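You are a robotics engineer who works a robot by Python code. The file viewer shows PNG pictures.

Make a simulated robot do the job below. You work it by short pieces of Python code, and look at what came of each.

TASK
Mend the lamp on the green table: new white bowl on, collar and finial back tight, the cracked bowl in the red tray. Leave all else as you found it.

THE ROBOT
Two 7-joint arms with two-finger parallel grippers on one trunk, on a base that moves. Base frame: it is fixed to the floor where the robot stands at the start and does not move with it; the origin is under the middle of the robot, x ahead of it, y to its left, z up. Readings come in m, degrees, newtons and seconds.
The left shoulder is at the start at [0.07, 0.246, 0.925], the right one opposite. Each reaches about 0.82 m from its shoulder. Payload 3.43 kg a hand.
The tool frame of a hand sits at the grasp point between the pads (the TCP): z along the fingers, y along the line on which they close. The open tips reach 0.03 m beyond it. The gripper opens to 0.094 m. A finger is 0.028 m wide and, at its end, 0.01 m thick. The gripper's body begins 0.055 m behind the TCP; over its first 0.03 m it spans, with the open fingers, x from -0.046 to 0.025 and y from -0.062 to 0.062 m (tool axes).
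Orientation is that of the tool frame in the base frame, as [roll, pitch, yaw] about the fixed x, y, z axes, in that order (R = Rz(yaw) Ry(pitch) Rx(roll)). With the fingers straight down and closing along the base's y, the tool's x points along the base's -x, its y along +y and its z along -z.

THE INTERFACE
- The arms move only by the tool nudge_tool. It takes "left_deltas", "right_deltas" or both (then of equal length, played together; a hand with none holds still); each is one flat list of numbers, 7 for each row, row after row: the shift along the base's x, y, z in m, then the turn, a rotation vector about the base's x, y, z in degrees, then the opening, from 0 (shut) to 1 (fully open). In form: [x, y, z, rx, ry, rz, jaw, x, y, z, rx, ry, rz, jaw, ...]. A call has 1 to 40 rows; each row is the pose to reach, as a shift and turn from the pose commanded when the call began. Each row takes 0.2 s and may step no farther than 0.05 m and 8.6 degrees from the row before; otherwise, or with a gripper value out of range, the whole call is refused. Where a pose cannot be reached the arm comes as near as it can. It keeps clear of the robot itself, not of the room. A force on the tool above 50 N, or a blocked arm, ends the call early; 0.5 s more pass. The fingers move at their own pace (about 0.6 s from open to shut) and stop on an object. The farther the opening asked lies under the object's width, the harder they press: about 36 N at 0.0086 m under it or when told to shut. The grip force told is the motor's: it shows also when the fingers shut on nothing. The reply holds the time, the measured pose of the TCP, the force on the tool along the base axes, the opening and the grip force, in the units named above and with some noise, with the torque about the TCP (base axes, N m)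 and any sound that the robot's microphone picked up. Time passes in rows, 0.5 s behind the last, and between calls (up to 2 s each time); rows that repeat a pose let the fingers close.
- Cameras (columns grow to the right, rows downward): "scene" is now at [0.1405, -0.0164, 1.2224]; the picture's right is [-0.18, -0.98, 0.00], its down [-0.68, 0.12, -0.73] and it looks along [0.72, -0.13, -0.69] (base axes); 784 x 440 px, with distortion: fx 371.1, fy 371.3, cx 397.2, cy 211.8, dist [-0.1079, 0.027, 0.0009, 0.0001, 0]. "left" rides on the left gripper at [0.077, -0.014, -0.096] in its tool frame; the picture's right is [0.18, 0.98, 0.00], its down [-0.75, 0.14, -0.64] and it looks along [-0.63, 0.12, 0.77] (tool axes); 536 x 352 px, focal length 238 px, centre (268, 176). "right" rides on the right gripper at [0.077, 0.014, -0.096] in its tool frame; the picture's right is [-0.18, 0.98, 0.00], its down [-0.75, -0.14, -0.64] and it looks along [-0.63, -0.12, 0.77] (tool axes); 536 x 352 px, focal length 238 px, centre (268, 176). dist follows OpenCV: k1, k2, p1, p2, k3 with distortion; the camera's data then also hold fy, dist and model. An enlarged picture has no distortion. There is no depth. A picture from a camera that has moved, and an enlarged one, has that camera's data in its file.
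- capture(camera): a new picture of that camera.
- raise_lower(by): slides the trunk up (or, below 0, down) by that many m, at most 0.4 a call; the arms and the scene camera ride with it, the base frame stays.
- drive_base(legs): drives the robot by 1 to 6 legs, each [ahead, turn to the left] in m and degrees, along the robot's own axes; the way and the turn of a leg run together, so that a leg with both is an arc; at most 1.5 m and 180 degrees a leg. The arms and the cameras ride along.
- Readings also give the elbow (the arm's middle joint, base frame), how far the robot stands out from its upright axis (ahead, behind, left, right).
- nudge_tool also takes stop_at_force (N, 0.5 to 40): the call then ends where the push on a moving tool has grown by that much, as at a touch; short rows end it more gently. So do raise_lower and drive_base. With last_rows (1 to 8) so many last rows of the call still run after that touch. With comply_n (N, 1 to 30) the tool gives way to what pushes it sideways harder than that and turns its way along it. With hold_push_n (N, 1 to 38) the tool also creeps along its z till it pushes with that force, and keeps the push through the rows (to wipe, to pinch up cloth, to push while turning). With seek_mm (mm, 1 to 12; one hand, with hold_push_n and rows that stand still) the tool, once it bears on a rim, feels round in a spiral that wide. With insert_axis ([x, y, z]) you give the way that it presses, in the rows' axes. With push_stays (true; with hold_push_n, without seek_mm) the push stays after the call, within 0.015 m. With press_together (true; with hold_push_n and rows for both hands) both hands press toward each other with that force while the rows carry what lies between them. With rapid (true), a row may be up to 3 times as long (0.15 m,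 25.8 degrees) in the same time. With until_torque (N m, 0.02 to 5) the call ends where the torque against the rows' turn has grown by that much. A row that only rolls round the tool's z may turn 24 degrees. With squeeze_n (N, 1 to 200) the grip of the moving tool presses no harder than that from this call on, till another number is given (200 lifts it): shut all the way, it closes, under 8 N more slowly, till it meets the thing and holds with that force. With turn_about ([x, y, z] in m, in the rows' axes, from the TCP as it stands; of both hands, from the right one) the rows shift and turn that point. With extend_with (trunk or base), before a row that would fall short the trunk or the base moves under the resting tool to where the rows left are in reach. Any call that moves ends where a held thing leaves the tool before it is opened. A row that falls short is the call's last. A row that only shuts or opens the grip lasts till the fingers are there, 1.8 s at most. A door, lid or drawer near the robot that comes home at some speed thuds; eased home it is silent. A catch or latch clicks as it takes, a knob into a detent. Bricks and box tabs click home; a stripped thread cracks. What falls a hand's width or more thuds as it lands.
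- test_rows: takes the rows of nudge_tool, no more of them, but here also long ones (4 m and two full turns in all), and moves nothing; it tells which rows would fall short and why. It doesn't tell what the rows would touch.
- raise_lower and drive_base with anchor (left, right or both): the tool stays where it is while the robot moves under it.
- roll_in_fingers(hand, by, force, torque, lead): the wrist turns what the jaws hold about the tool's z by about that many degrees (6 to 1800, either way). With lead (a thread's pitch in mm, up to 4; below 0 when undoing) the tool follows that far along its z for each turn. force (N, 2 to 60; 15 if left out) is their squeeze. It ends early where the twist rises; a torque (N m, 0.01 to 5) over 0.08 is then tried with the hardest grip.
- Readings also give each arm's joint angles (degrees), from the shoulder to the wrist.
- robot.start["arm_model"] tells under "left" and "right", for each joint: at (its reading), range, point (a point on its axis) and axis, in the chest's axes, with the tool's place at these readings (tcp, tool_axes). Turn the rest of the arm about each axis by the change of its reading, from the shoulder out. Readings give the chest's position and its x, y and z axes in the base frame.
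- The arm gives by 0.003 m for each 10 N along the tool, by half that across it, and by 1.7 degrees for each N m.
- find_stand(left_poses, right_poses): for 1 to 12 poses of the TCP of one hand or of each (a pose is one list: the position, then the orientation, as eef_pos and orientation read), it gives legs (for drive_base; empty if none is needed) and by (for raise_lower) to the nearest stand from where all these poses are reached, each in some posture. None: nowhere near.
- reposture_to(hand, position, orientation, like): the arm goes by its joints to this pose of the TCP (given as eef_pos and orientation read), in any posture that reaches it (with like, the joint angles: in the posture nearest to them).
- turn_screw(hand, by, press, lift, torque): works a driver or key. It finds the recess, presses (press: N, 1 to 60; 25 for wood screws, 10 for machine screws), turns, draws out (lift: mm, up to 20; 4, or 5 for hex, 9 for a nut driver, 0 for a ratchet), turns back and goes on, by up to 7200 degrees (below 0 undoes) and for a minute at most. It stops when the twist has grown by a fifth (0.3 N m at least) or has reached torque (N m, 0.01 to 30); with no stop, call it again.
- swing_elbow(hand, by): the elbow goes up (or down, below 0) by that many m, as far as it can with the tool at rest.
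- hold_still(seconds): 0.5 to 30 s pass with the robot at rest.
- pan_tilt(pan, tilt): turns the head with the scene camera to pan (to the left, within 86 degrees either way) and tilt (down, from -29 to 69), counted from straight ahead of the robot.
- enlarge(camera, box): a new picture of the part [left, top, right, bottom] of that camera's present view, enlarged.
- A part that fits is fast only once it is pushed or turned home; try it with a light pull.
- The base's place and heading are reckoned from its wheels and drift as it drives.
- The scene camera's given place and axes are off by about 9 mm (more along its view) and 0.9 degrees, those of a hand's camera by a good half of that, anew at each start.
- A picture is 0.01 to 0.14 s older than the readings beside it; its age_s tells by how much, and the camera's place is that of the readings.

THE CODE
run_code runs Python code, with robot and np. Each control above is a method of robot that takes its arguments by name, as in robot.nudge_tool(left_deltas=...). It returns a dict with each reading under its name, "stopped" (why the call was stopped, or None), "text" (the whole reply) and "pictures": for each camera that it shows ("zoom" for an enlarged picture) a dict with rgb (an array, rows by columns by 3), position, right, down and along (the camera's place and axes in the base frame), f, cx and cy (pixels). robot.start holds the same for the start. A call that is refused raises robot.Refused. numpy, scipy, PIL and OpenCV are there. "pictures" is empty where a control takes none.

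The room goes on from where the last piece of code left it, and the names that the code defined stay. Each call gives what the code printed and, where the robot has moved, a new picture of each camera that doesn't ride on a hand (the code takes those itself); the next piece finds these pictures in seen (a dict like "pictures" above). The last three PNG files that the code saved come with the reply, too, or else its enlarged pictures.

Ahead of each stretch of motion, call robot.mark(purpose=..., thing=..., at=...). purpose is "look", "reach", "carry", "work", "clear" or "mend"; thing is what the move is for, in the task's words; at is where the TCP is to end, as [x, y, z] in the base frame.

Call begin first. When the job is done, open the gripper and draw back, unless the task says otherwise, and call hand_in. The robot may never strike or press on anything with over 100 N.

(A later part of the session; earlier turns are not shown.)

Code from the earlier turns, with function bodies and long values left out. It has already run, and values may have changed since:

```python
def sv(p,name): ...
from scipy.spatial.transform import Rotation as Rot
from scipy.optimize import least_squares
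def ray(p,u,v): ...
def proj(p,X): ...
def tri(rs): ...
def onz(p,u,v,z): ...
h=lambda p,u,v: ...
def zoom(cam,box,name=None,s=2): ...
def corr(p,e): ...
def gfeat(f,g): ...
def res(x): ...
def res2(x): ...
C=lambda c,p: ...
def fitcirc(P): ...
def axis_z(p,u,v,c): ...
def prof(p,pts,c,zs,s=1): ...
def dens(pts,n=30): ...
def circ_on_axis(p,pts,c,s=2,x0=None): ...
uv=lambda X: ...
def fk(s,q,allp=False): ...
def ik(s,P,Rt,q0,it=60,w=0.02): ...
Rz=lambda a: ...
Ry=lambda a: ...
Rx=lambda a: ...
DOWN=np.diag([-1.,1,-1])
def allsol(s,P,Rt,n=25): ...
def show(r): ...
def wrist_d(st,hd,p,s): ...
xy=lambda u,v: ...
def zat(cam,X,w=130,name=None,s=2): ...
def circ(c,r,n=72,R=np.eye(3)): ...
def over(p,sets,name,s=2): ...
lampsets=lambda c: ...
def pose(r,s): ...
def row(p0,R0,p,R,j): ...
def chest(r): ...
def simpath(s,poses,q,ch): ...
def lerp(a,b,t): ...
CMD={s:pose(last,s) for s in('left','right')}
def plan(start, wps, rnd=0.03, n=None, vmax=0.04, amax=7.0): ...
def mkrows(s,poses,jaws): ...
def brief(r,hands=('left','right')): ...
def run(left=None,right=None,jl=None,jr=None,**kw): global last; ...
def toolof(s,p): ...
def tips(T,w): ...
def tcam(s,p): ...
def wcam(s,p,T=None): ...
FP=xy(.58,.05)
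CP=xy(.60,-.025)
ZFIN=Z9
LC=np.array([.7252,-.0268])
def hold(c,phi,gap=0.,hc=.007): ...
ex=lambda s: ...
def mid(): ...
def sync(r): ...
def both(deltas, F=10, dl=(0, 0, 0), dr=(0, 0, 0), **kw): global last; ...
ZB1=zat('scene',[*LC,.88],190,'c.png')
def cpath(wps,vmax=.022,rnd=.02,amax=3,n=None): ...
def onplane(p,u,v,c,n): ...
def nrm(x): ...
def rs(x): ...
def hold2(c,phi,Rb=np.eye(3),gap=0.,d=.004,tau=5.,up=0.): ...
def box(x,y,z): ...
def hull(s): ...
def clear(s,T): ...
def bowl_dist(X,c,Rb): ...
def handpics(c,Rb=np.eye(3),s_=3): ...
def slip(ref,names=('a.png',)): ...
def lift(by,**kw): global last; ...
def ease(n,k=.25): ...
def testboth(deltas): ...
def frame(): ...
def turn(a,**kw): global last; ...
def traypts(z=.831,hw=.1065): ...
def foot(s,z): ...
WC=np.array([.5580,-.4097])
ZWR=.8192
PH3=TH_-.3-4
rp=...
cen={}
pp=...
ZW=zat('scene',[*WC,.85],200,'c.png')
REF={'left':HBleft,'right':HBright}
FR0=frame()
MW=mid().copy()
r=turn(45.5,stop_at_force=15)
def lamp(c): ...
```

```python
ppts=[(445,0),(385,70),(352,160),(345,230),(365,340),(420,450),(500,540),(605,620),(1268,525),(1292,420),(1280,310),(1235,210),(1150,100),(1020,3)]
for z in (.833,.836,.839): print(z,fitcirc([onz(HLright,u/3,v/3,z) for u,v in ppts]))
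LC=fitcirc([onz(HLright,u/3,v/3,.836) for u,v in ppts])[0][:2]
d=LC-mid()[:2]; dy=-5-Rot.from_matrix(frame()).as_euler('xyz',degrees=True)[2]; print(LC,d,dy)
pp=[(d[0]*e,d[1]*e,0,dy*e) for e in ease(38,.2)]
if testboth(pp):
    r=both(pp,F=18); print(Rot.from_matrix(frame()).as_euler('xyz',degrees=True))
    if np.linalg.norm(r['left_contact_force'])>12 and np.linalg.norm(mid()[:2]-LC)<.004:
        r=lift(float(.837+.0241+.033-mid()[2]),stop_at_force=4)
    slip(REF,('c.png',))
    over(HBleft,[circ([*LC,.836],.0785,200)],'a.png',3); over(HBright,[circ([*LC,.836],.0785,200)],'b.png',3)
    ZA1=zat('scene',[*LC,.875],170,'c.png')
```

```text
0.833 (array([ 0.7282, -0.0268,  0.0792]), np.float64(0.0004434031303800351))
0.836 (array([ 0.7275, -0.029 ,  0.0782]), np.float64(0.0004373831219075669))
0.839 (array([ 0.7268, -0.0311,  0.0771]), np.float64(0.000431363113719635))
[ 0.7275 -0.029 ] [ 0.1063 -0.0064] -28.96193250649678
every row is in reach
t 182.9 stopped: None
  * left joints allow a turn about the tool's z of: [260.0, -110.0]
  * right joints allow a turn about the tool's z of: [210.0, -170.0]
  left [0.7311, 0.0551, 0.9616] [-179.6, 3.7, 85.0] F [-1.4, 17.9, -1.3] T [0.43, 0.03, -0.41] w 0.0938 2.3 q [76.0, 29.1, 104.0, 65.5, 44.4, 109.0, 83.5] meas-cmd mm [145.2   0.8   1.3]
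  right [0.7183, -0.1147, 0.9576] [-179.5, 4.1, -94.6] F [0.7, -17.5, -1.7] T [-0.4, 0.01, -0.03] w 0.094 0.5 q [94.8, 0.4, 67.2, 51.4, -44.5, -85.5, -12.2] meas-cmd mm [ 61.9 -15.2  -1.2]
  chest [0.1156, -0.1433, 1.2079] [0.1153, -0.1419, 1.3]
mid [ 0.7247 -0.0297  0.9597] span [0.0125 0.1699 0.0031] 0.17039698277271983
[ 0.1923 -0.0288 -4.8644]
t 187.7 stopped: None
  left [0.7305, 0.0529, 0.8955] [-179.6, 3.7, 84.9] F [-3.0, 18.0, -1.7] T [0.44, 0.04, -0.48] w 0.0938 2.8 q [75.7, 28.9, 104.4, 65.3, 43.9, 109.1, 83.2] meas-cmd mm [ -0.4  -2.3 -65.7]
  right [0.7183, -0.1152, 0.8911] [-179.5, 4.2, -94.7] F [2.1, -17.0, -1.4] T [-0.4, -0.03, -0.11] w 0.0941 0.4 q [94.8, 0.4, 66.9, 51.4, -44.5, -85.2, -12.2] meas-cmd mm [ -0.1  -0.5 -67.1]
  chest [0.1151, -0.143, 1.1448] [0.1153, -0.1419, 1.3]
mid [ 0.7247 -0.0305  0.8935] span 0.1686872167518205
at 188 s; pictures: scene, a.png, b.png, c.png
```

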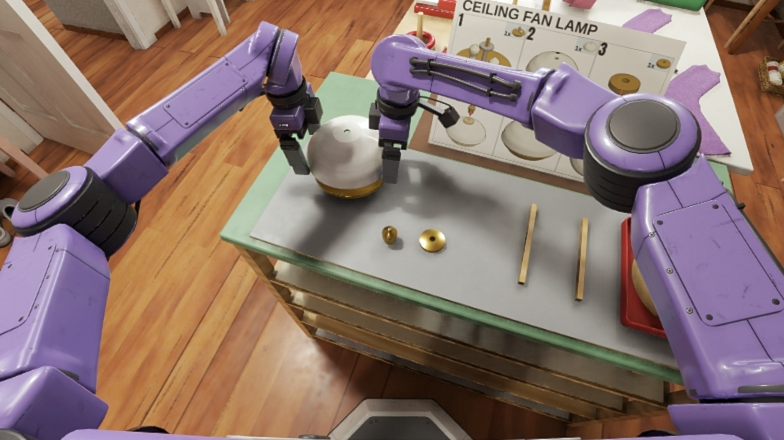

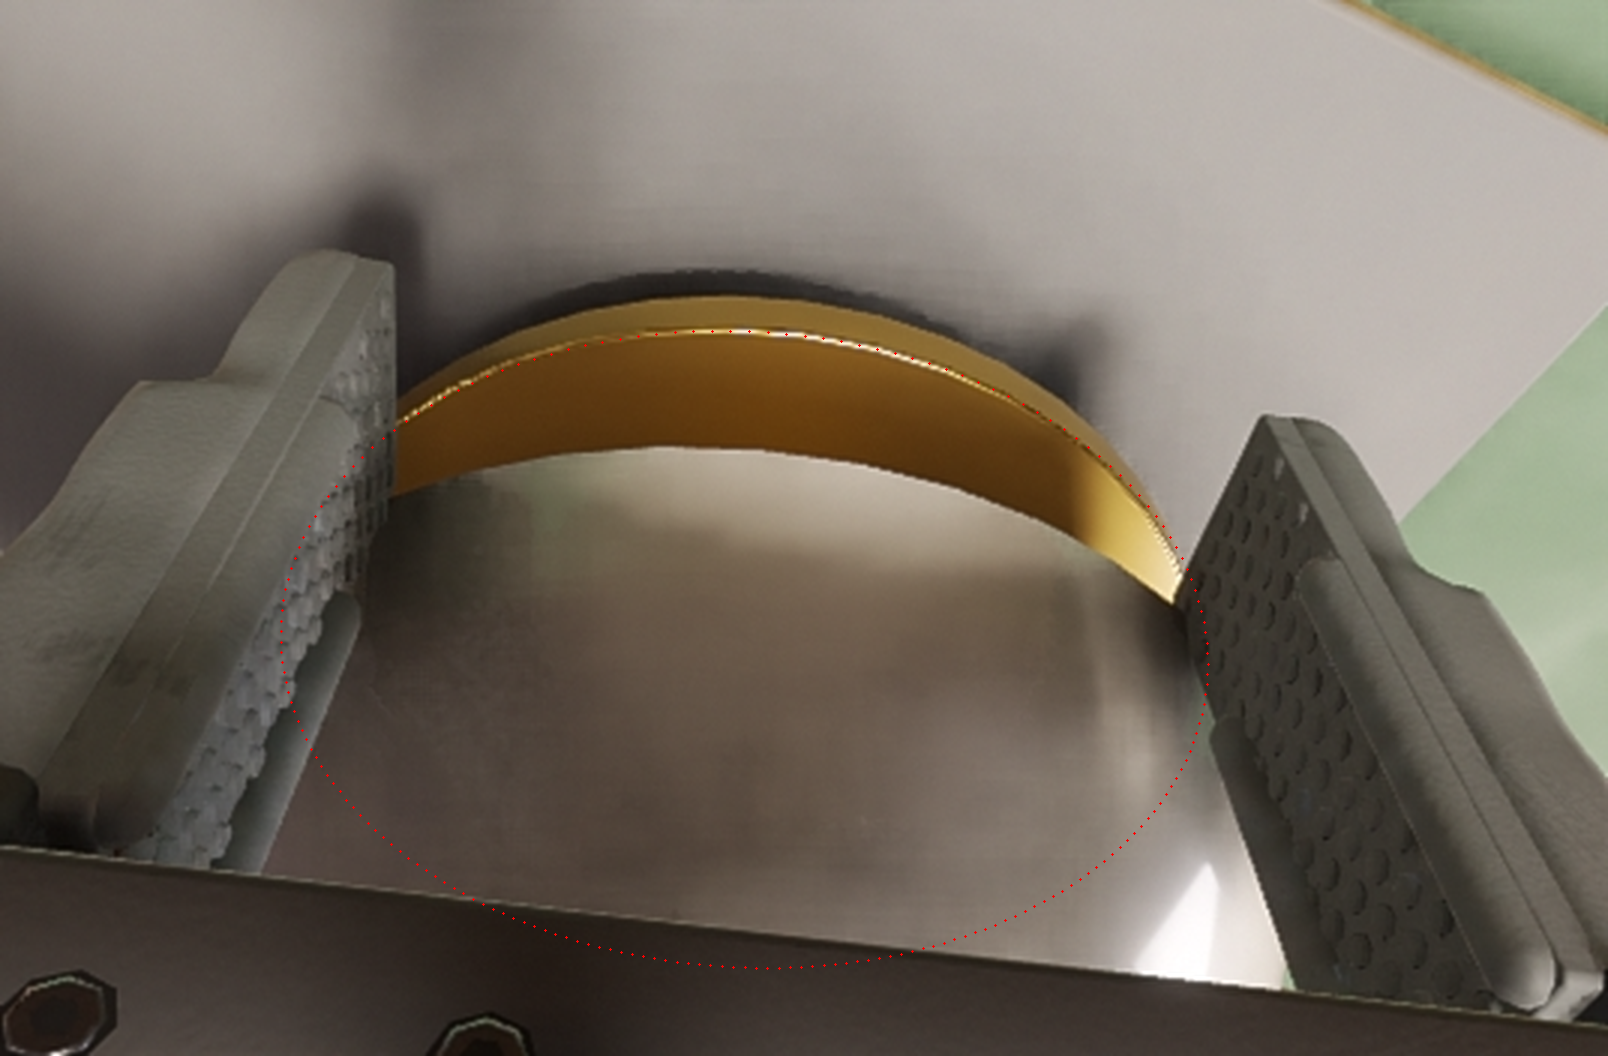

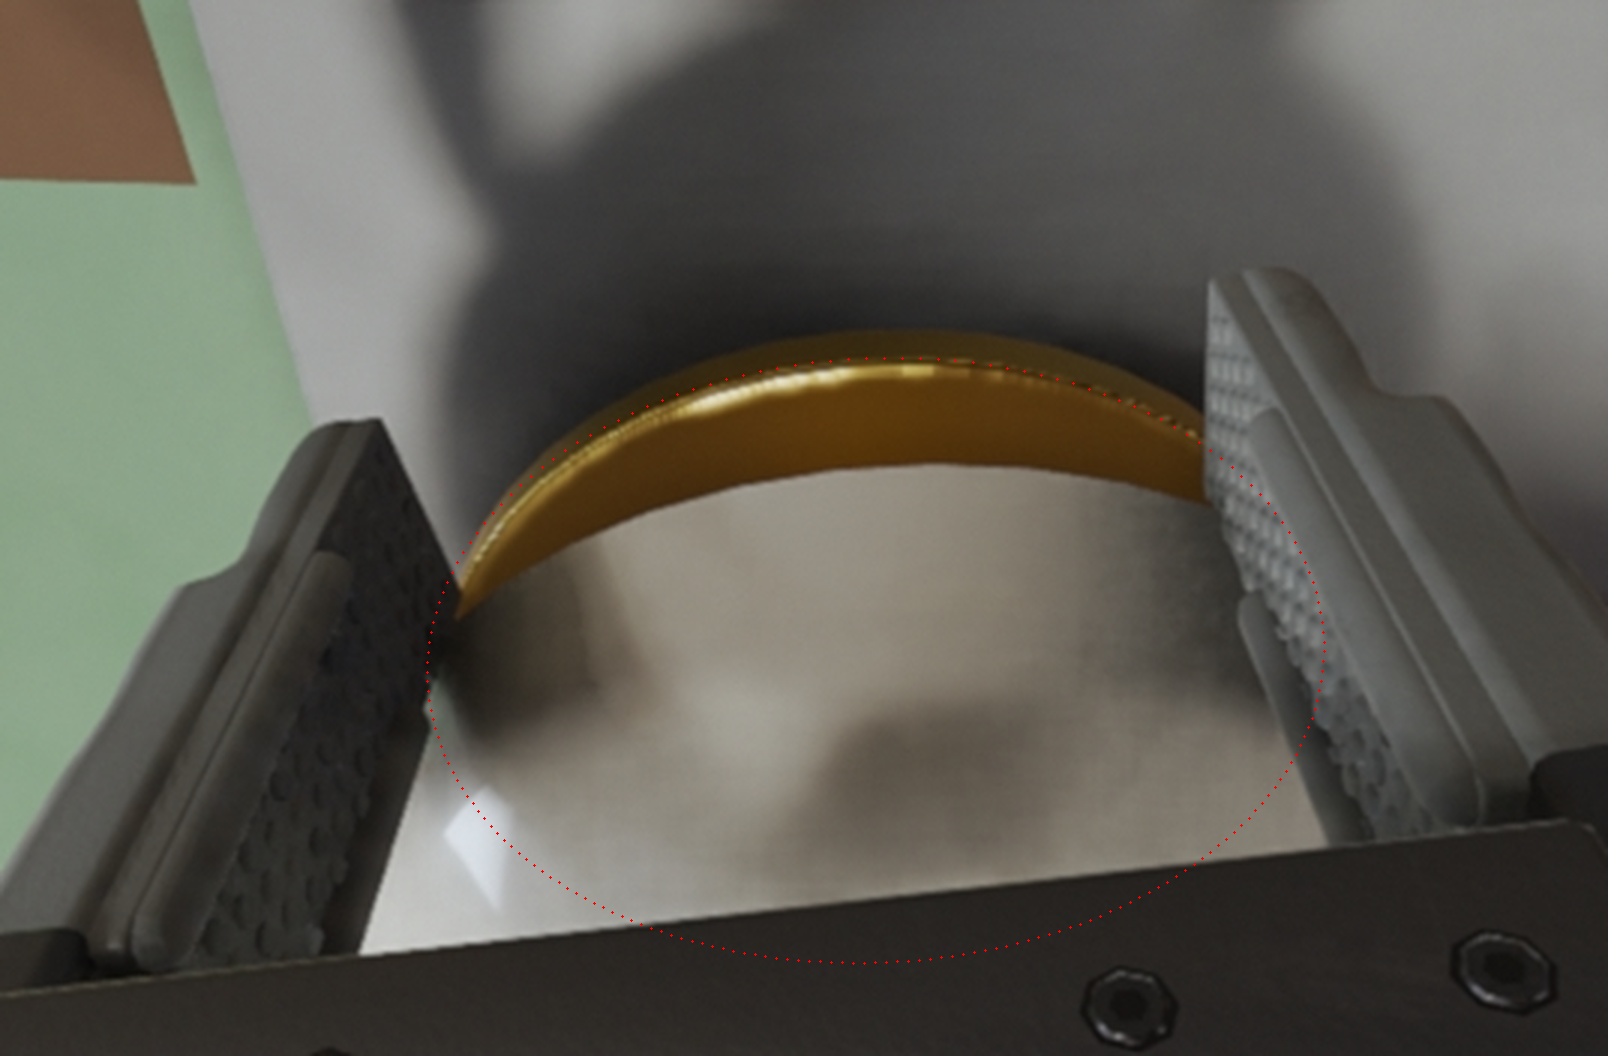

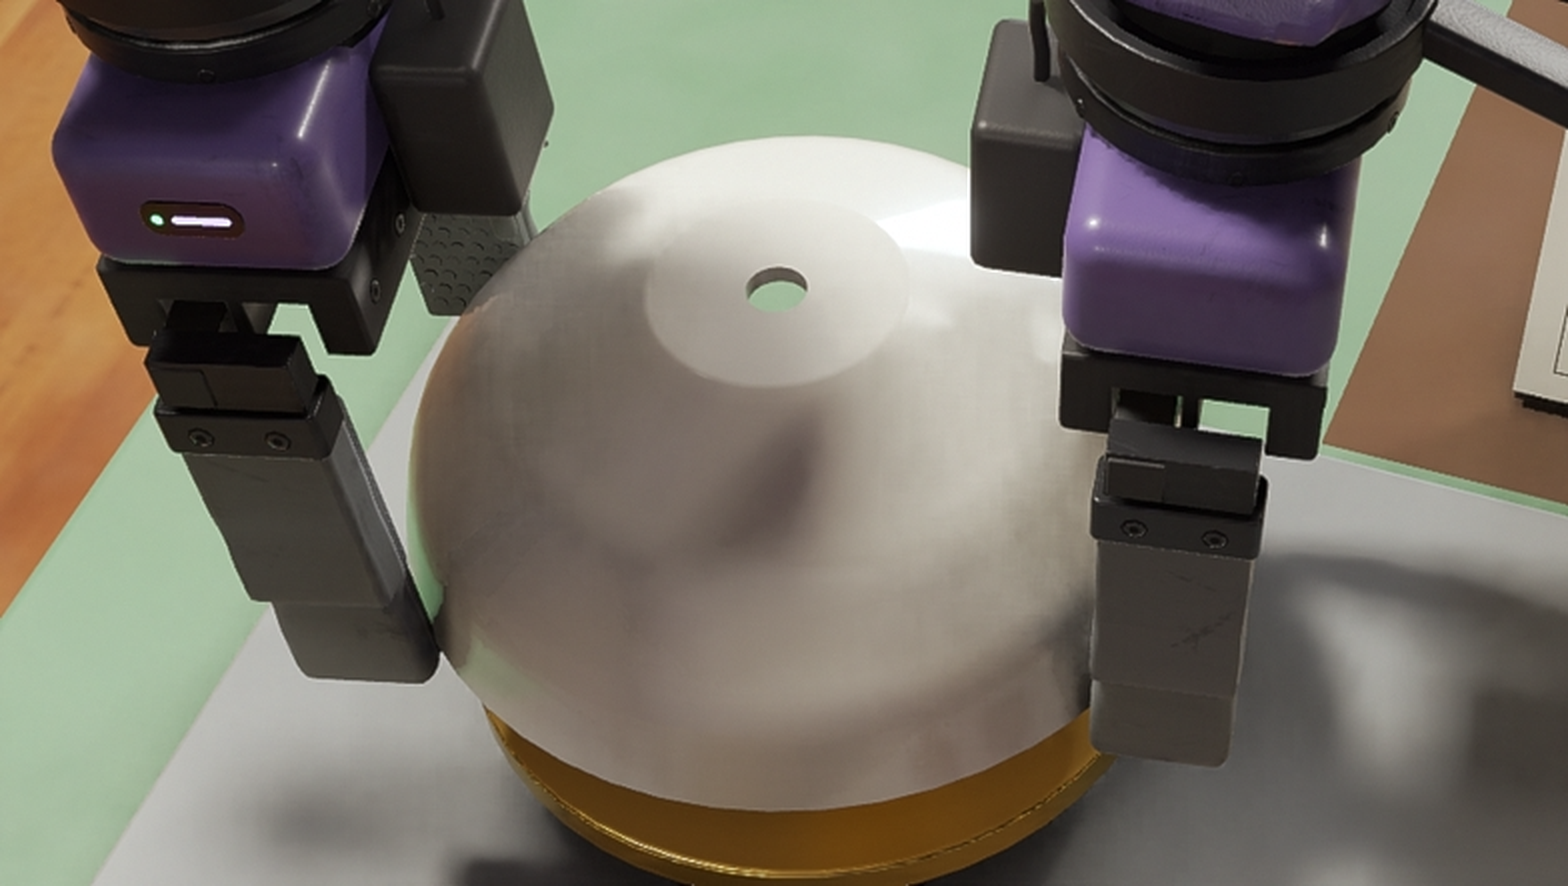

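```python
from scipy.ndimage import map_coordinates, gaussian_filter
def refine(p,pts,s,n=40,rad=1.6):
    from scipy.interpolate import splprep,splev
    t,_=splprep(np.array(pts,float).T/s,s=0,k=min(3,len(pts)-1)); tt=np.linspace(.02,.98,n); P=np.array(splev(tt,t)).T; D=np.array(splev(tt,t,der=1)).T
    N=np.c_[-D[:,1],D[:,0]]; N/=np.linalg.norm(N,axis=1)[:,None]; im=gaussian_filter(p['rgb'].astype(float),(.6,.6,0)); o=np.linspace(-rad,rad,33); out=[]
    for q,nn in zip(P,N):
        g=sum((map_coordinates(im[...,c],(q-.5+np.outer(o+.7,nn))[:,::-1].T,order=1)-map_coordinates(im[...,c],(q-.5+np.outer(o-.7,nn))[:,::-1].T,order=1))**2 for c in range(3))
        out.append(q+nn*o[np.argmax(g)])
    return np.array(out)
def cfix(p,P,z,rr):
    X=np.array([onz(p,u,v,z)[:2] for u,v in P]); so_=least_squares(lambda c:np.linalg.norm(X-c,axis=1)-rr,LC,loss='soft_l1',f_scale=.0002); return so_.x,so_.fun.std()
zr=mid()[2]-.0241
D={'left':(HBleft,3,[(400,495),(470,472),(570,453),(680,446),(800,454),(900,473),(1000,505),(1100,553),(1168,601)],[(400,399),(470,356),(560,319),(650,300),(740,296),(850,308),(950,341),(1040,395),(1110,460),(1160,528)]),
 'right':(HBright,3,[(465,612),(530,567),(620,522),(720,490),(830,469),(940,463),(1050,470),(1130,484),(1200,503)],[(470,545),(510,483),(570,428),(650,382),(750,347),(880,329),(1000,339),(1100,366),(1195,415)]),
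 'scene':(ZA1,2,[(452,668),(490,709),(560,757),(660,794),(790,811),(900,800),(1000,765),(1085,712)],[(488,727),(520,778),(580,831),(650,870),(690,884)])}
off={}
for k,(p,s_,rimq,panq) in D.items():
    Pp=refine(p,panq,s_)
    if k=='scene': Pp=np.r_[Pp,refine(p,[(910,884),(990,856),(1060,810),(1108,762)],2)]
    b=cfix(p,refine(p,rimq,s_),zr,.085); c=cfix(p,Pp,.827,.078); off[k]=c[0]-b[0]; print(k,b,c,'pan-bowl mm',1000*off[k])
print('hole',onz(ZA1,777/2,289/2,zr+.0595))
```

```text
left (array([ 0.7253, -0.0305]), np.float64(9.119332982034372e-05)) (array([ 0.7263, -0.0287]), np.float64(0.0006365998109165865)) pan-bowl mm [1.0369 1.8036]
right (array([ 0.7243, -0.0285]), np.float64(8.743128892942454e-05)) (array([ 0.7258, -0.0281]), np.float64(0.00014603527958445884)) pan-bowl mm [1.5277 0.4572]
scene (array([ 0.7237, -0.0303]), np.float64(0.00012856842704188053)) (array([ 0.7248, -0.029 ]), np.float64(0.00012734634633219515)) pan-bowl mm [1.0659 1.2618]
hole [ 0.7234 -0.0305  0.9289]
at 188 s; pictures: none, as the robot has not moved
```

```python
r=both([(.0014*e,.0013*e,-.0095*e,0) for e in ease(5)],F=18)
slip(REF,('c.png',))
def autofit(p,c,z,rr,azs,rad=7):
    # search the edge along the radius of a predicted circle
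    im=gaussian_filter(p['rgb'].astype(float),(.6,.6,0)); out=[]; o=np.linspace(-rad,rad,8*rad+1)
    for az in np.radians(azs):
        e=np.array([np.cos(az),np.sin(az),0]); t=np.array([-e[1],e[0],0]); X=np.r_[c,z]+rr*e
        q=proj(p,X)[0]; tv=proj(p,X+.001*t)[0]-q; nn=np.array([-tv[1],tv[0]])/np.linalg.norm(tv)
        g=sum((map_coordinates(im[...,k],(q-.5+np.outer(o+.7,nn))[:,::-1].T,order=1)-map_coordinates(im[...,k],(q-.5+np.outer(o-.7,nn))[:,::-1].T,order=1))**2 for k in range(3))
        out.append(q+nn*o[np.argmax(g)])
    return cfix(p,np.array(out),z,rr)
def offsets():
    zr=mid()[2]-.0241; Z=zat('scene',[*LC,.862],170)
    for k,p,a0,w,bias in (('left',HBleft,85,27,0),('right',HBright,-95,27,0),('scene',Z,190,40,-.0012)):
        b=autofit(p,mid()[:2]+[bias,0],zr,.085,np.linspace(a0-w,a0+w,50),4); c=autofit(p,np.array([.726+bias,-.0286]),.827,.078,np.linspace(a0-w-5,a0+w+5,50),4)
        print(k,np.round(b[0],4),round(b[1]*1e3,2),np.round(c[0],4),round(c[1]*1e3,2),'pan-bowl mm',1000*(c[0]-b[0]))
    return Z
Z=offsets(); ZA2=zat('scene',[*LC,.91],125,'a.png')
```

```text
t 189.1 stopped: None
  * left joints allow a turn about the tool's z of: [260.0, -110.0]
  * right joints allow a turn about the tool's z of: [210.0, -160.0]
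  left [0.732, 0.0541, 0.886] [-179.7, 3.6, 85.0] F [-1.8, 18.1, -1.5] T [0.47, 0.03, -0.4] w 0.0938 1.9 q [74.8, 28.6, 104.4, 64.4, 43.8, 107.9, 83.3] meas-cmd mm [ 0.6  0.5 -9. ]
  right [0.7179, -0.113, 0.8821] [-179.5, 4.0, -94.6] F [1.5, -18.4, -1.6] T [-0.39, 0.02, -0.13] w 0.094 0.6 q [93.6, -0.6, 66.5, 49.6, -44.9, -84.4, -13.2] meas-cmd mm [-0.   1.5 -9.8]
  chest [0.115, -0.1429, 1.1448] [0.1153, -0.1419, 1.3]
mid [ 0.7256 -0.029   0.8842] span [0.0139 0.1685 0.0029] 0.16909501156885917
left [ 0.7263 -0.0283] 0.09 [ 0.7265 -0.0283] 0.09 pan-bowl mm [ 0.1937 -0.0539]
right [ 0.7258 -0.0281] 0.59 [ 0.7259 -0.029 ] 0.09 pan-bowl mm [ 0.0857 -0.9024]
scene [ 0.7248 -0.0285] 0.2 [ 0.7248 -0.029 ] 0.08 pan-bowl mm [ 0.0041 -0.4761]
at 189 s; pictures: scene, c.png, a.png
```

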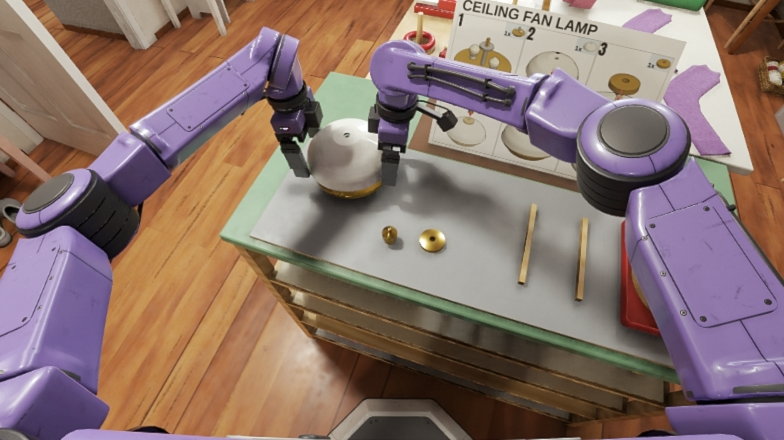

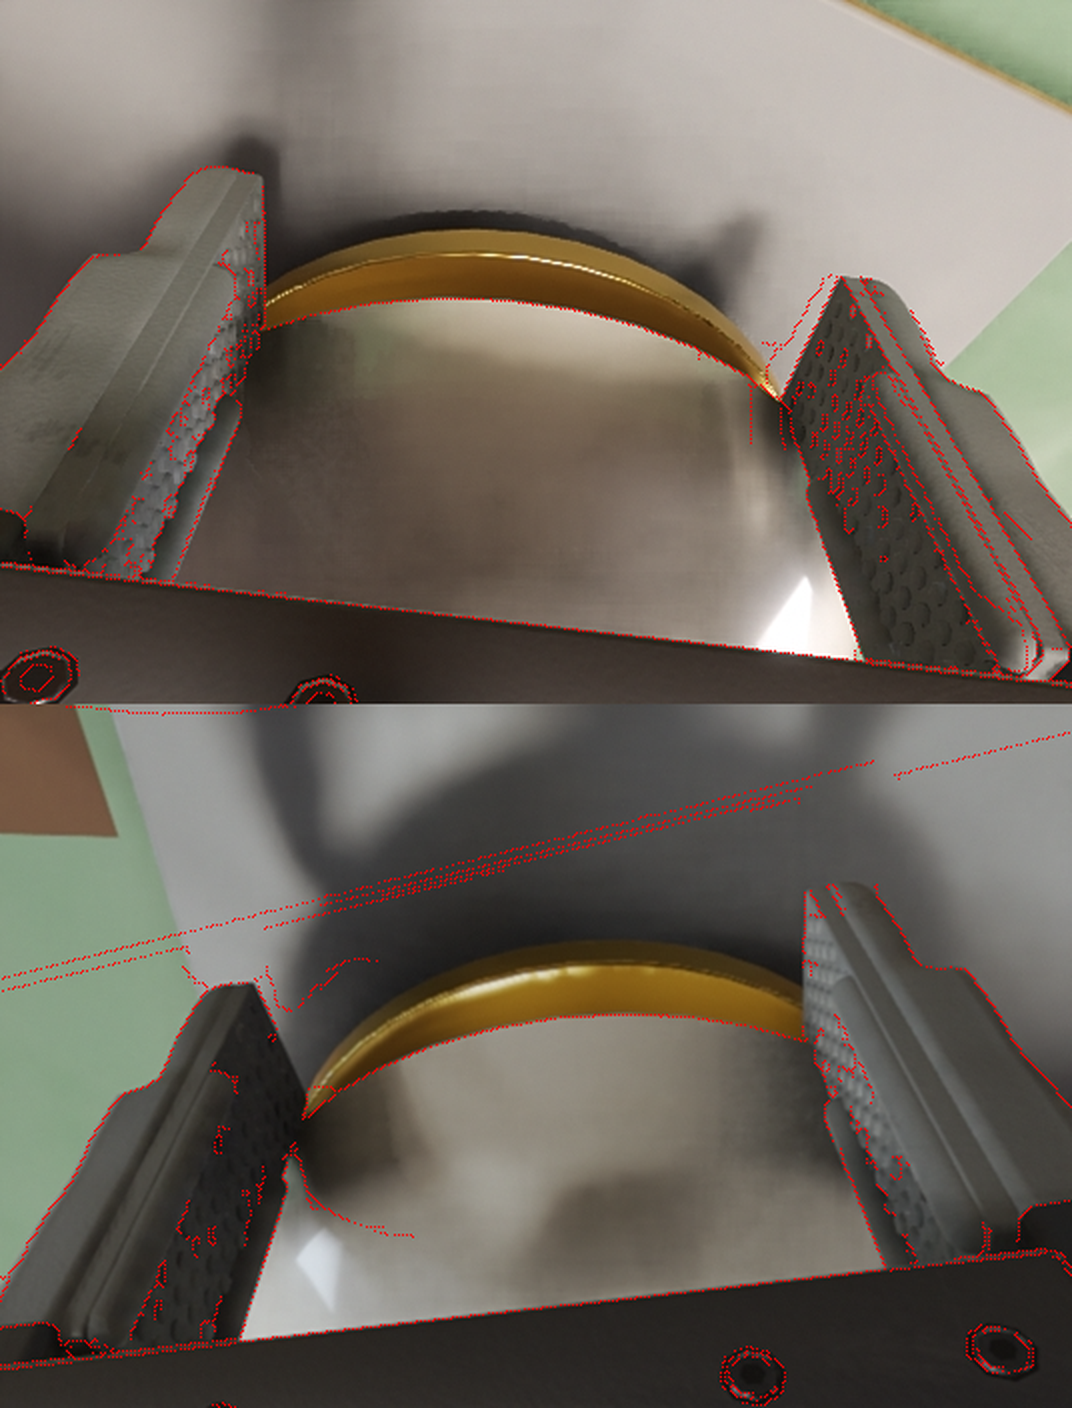

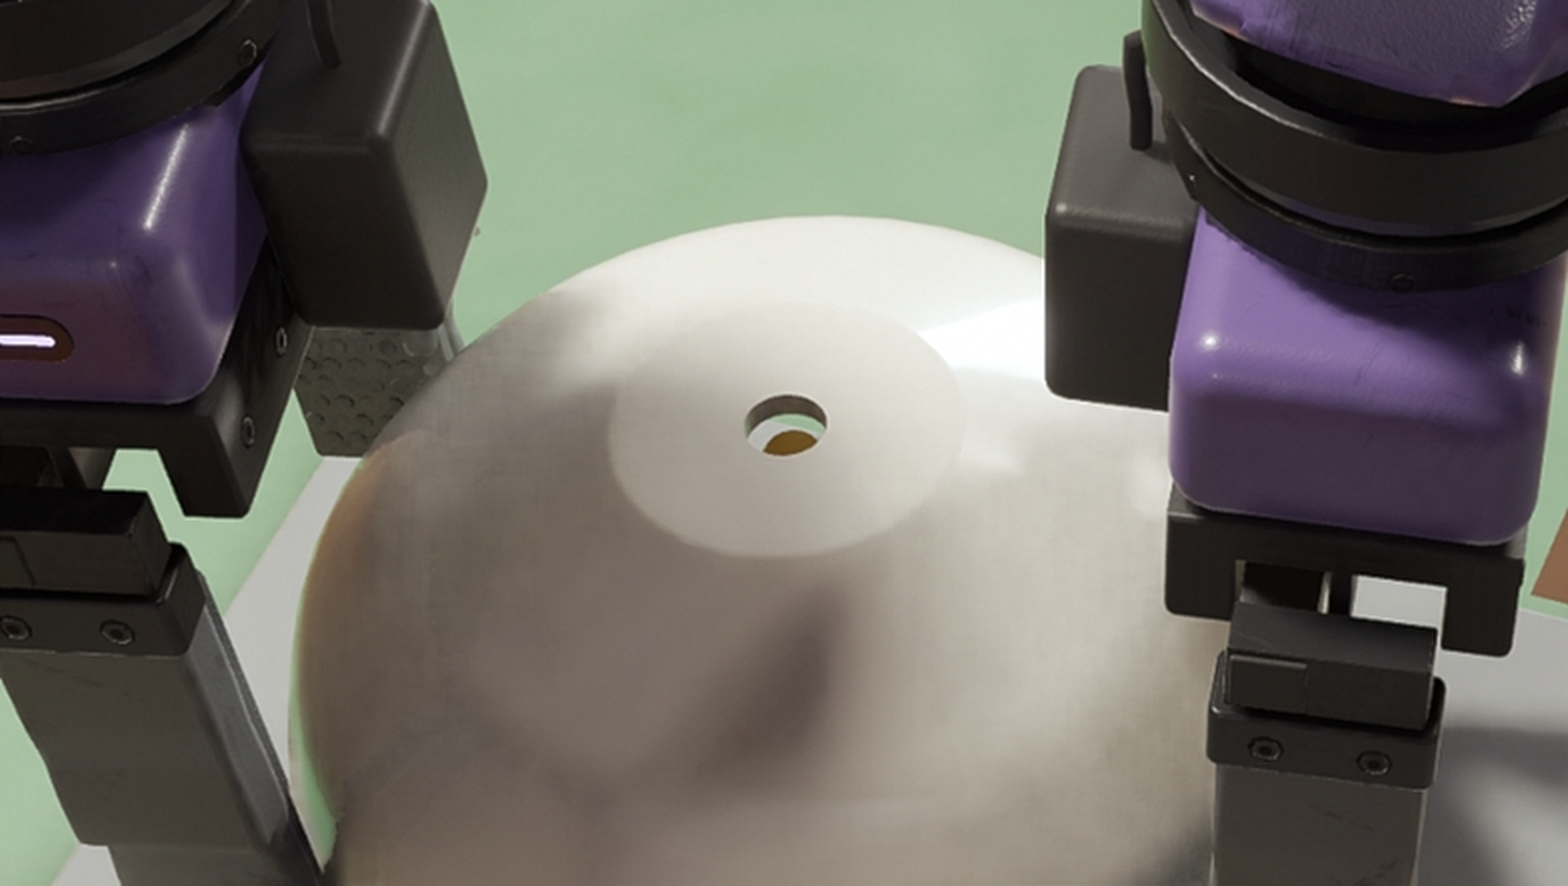

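```python
r=lift(-.0255,stop_at_force=3.5)
slip(REF,('c.png',)); ZA3=zat('scene',[*LC,.89],150,'a.png')
```

```text
t 191.3 stopped: None
  left [0.7323, 0.0541, 0.8624] [-179.7, 3.6, 85.0] F [-1.0, 18.5, 1.3] T [0.48, 0.07, -0.45] w 0.0938 1.9 q [74.7, 28.4, 104.8, 64.2, 43.5, 108.2, 83.0] meas-cmd mm [ -0.3  -1.1 -23.3]
  right [0.7205, -0.113, 0.86] [-179.4, 4.2, -94.6] F [2.3, -19.3, 2.4] T [-0.34, 0.06, -0.11] w 0.094 0.2 q [93.6, -0.6, 66.7, 49.5, -44.9, -84.6, -13.3] meas-cmd mm [  1.9   0.3 -22.8]
  chest [0.1144, -0.1419, 1.1213] [0.1153, -0.1419, 1.3]
mid [ 0.7261 -0.0294  0.8613] span 0.16861386856348198
at 191 s; pictures: scene, c.png, a.png
```

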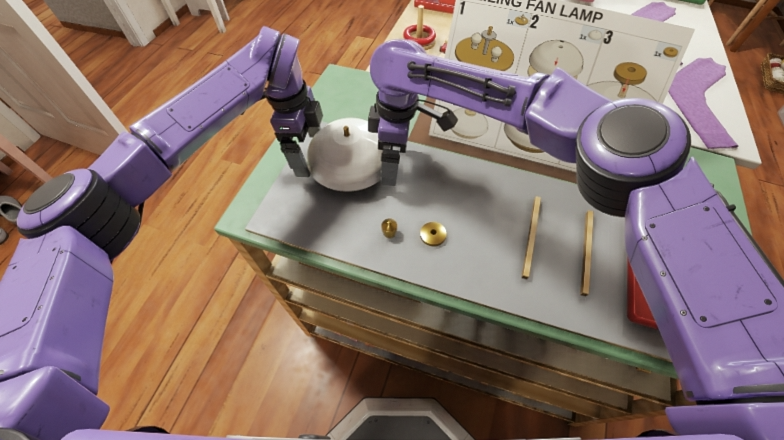

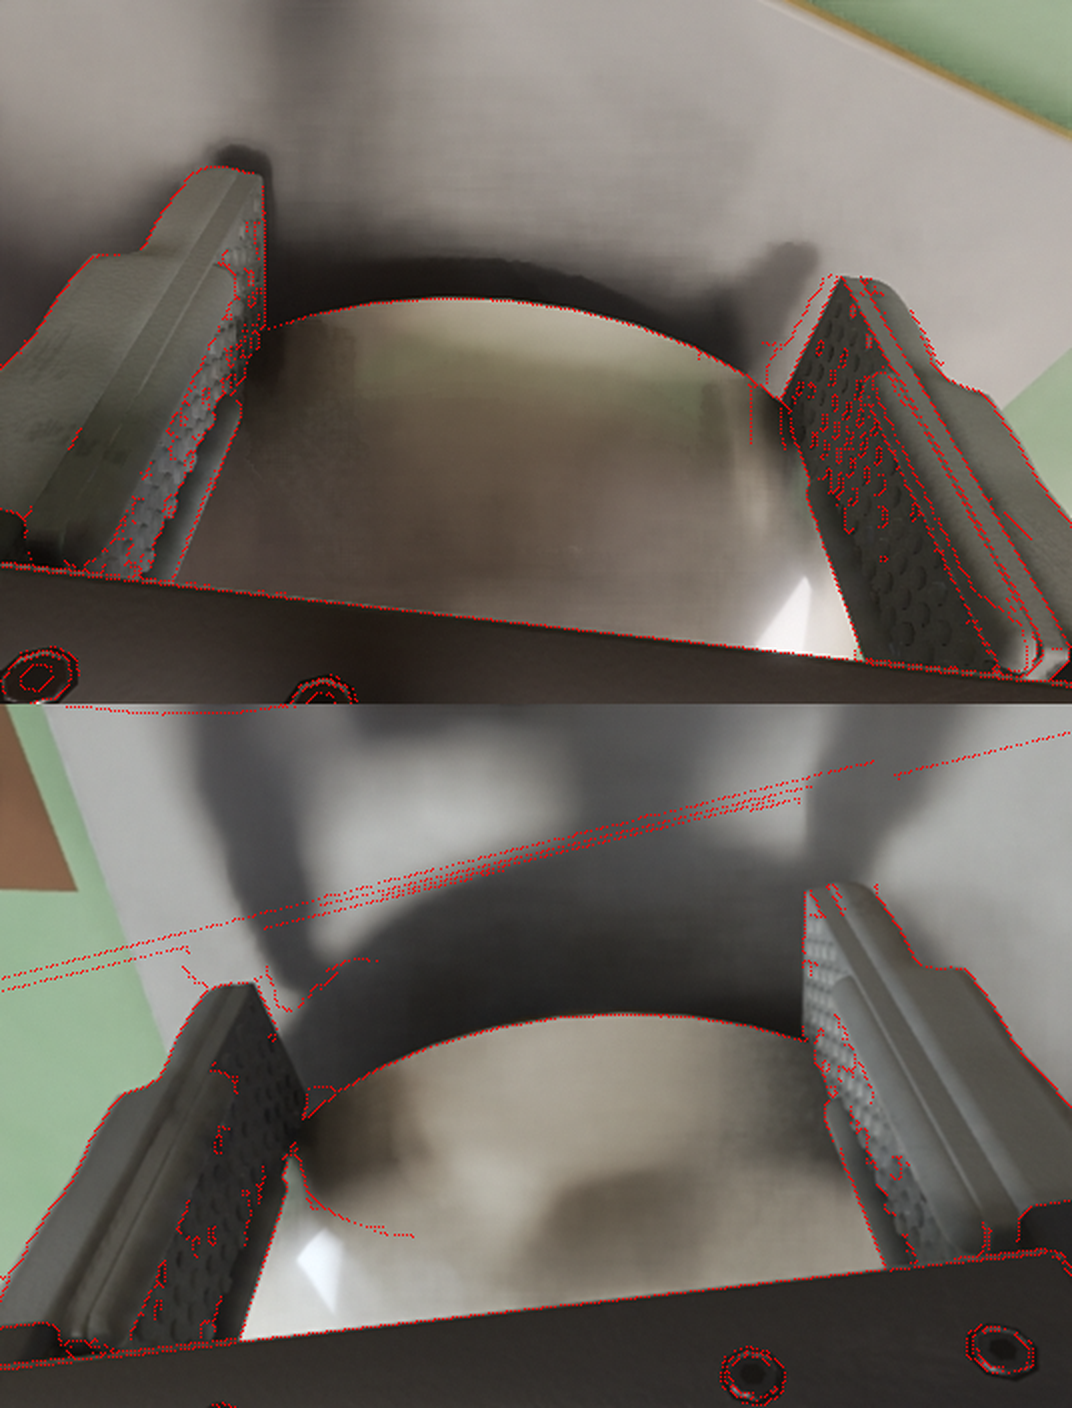

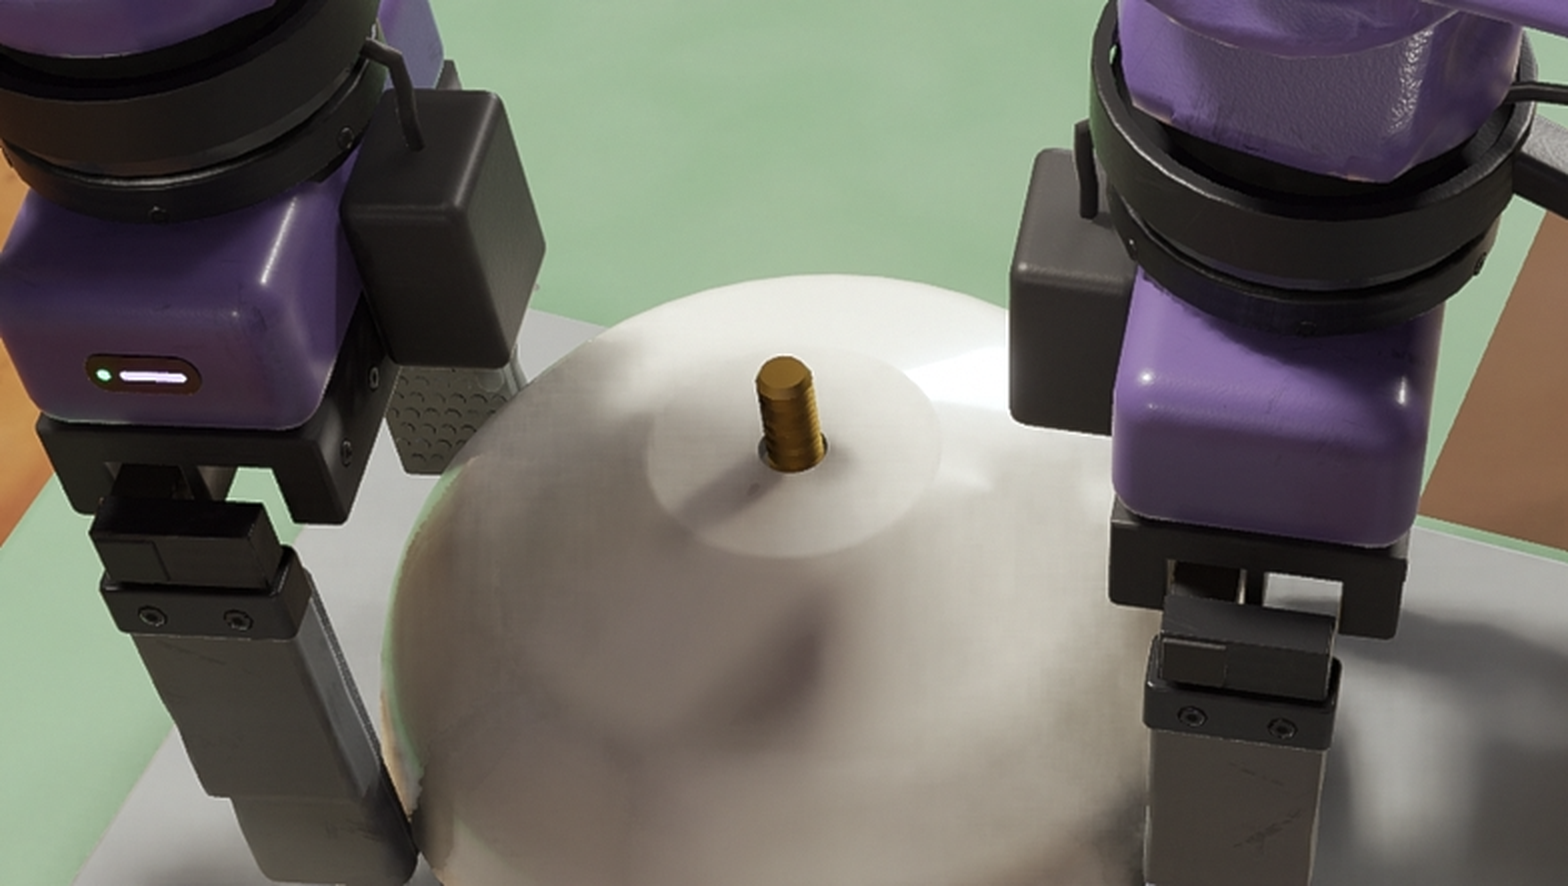

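```python
a=CMD['left'][0]-CMD['right'][0]; a[2]=0; a/=np.linalg.norm(a)
robot.mark(purpose='clear',thing='new white bowl',at=[float(x) for x in CMD['right'][0]-a*.012])
l0,r0=CMD['left'],CMD['right']
st=[(.002,.0005),(.004,.001),(.0065,.001),(.010,.001),(.017,.002)]
r=run(left=[(l0[0]+a*s+[0,0,z],l0[1]) for s,z in st],right=[(r0[0]-a*s+[0,0,z],r0[1]) for s,z in st]); sync(r)
print('stem by scene',onz(ZA3,784/2,374/2,.915),'before',onz(ZB1,782/2,353/2,.915))
ZC1=zat('scene',[*(CP+FP)/2,.82],130); over(ZC1,[circ([*CP,.817],.023),circ([*FP,.8466],.0028,16)],'a.png')
print('finial before',onz(ZFIN,787/2,402/2,.8466),FP)
```

```text
t 192.9 stopped: None
  * left joints allow a turn about the tool's z of: [260.0, -110.0]
  * right joints allow a turn about the tool's z of: [210.0, -170.0]
  left [0.7335, 0.0647, 0.8641] [-179.8, 4.9, 85.3] F [-0.1, -0.4, -1.7] T [-0.03, -0.01, -0.02] w 0.0934 0.1 q [74.5, 29.9, 105.4, 64.4, 44.6, 107.8, 82.1] meas-cmd mm [ 0.2 -7.  -0.5]
  right [0.7155, -0.1209, 0.8618] [-179.7, 5.3, -94.6] F [-0.4, -0.2, 0.6] T [-0.01, 0.01, -0.02] w 0.094 0.0 q [94.9, 2.6, 66.3, 54.3, -45.0, -82.8, -13.2] meas-cmd mm [-3.3  9.5 -0.2]
  chest [0.1149, -0.1418, 1.1211] [0.1153, -0.1419, 1.3]
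stem by scene [ 0.7233 -0.0295  0.915 ] before [ 0.7234 -0.0273  0.915 ]
finial before [ 0.5705 -0.1104  0.8466] [ 0.5717 -0.11  ]
at 193 s; pictures: scene, a.png
```

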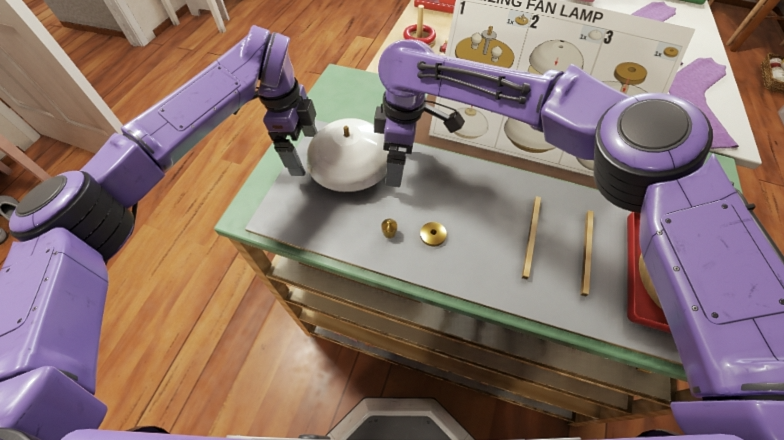

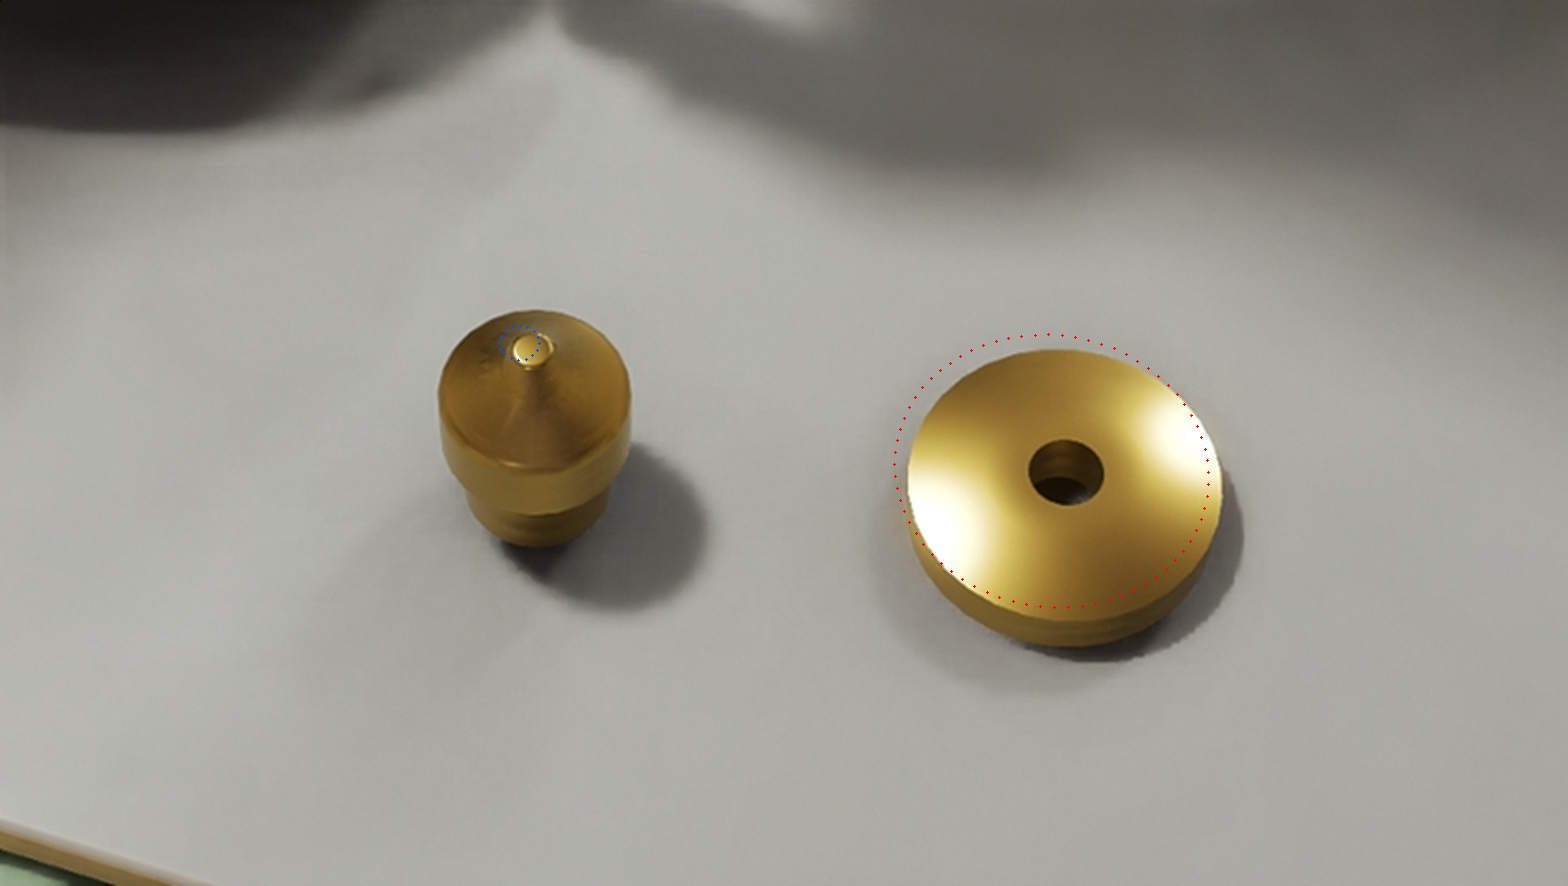

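```python
sh=onz(ZC1,533/2,351/2,.8466)[:2]-onz(ZFIN,787/2,402/2,.8466)[:2]; print(sh)
FP2=FP+[.0003,0]+sh; CP2=onz(ZC1,1065/2,485/2,.817)[:2]+[.0015,.0004]; print(FP2,CP2)
LC=np.array([.7254,-.0288])
RC=Rz(275)@DOWN; pl=CMD['left'][0]; pr=CMD['right'][0]
PARK=(np.array([.46,-.50,1.07]),Rz(50)@DOWN)
wL=[(np.r_[pl[:2]+a[:2]*.005,.965],CMD['left'][1]),(np.r_[(pl[:2]+CP2)/2+[-.02,.0],.985],lerp(CMD['left'],(pl,RC),.6)[1]),(np.r_[CP2,.94],RC),(np.r_[CP2,.862],RC)]
wR=[(np.r_[pr[:2]-a[:2]*.015,.96],CMD['right'][1]),PARK]
pL=plan(CMD['left'],wL,n=22,vmax=.03,rnd=.025); pR=plan(CMD['right'],wR,n=17,vmax=.04,rnd=.025); pR+=[pR[-1]]*5
print([round(float(np.linalg.norm(x[0][:2]-y[0][:2])),3) for x,y in zip(pL,pR)])
print([round(float(bowl_dist(T[0]+hull('left')['f']@T[1].T,np.r_[LC,.837],np.eye(3))),3) for T in pL])
jl=np.interp(np.arange(22),[0,6,14],[1,1,.62])
t=robot.test_rows(left_deltas=mkrows('left',pL,jl),right_deltas=mkrows('right',pR,1))['text']; print(t)
if 'every row' in t:
    robot.mark(purpose='reach',thing='collar',at=[float(CP2[0]),float(CP2[1]),0.841])
    r=run(left=pL,right=pR,jl=jl,jr=1.); print(r['left_elbow'])
    H=zat('left',[*CP2,.817],150); print(1000*(toolof('left',H)[0]-CMD['left'][0])); H=wcam('left',H); over(H,[circ([*CP2,.817],.023)],'a.png',3)
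```

```text
[-0.0002 -0.0016]
[ 0.5718 -0.1115] [ 0.5692 -0.1891]
[0.19, 0.193, 0.198, 0.209, 0.238, 0.266, 0.282, 0.293, 0.304, 0.316, 0.327, 0.339, 0.35, 0.36, 0.361, 0.352, 0.337, 0.329, 0.329, 0.329, 0.329, 0.329]
[0.007, 0.009, 0.015, 0.029, 0.048, 0.059, 0.055, 0.048, 0.05, 0.052, 0.055, 0.058, 0.062, 0.066, 0.076, 0.09, 0.1, 0.097, 0.091, 0.088, 0.088, 0.088]
every row is in reach
t 197.6 stopped: None
  * left joints allow a turn about the tool's z of: [320.0, -90.0]
  * right joints allow a turn about the tool's z of: [120.0, -230.0]
  left [0.5667, -0.192, 0.8629] [179.8, -0.2, 95.1] F [-0.2, -0.6, -0.2] T [0.01, 0.05, -0.02] w 0.0582 0.1 q [71.2, 8.4, 99.5, 87.8, 31.3, 117.8, 131.1] meas-cmd mm [-2.5 -2.9  0.9]
  right [0.4622, -0.501, 1.0688] [179.9, 0.1, -129.8] F [0.3, -0.3, 0.6] T [0.01, -0.01, 0.0] w 0.094 0.1 q [160.2, 93.9, 48.4, 128.9, -10.8, -151.8, 54.5] meas-cmd mm [ 2.2 -1.  -1.2]
  chest [0.115, -0.1427, 1.117] [0.1153, -0.1419, 1.3]
[0.4567, 0.1236, 1.0281]
[-2.8199 -2.1684 -0.4279]
at 198 s; pictures: scene, a.png
```

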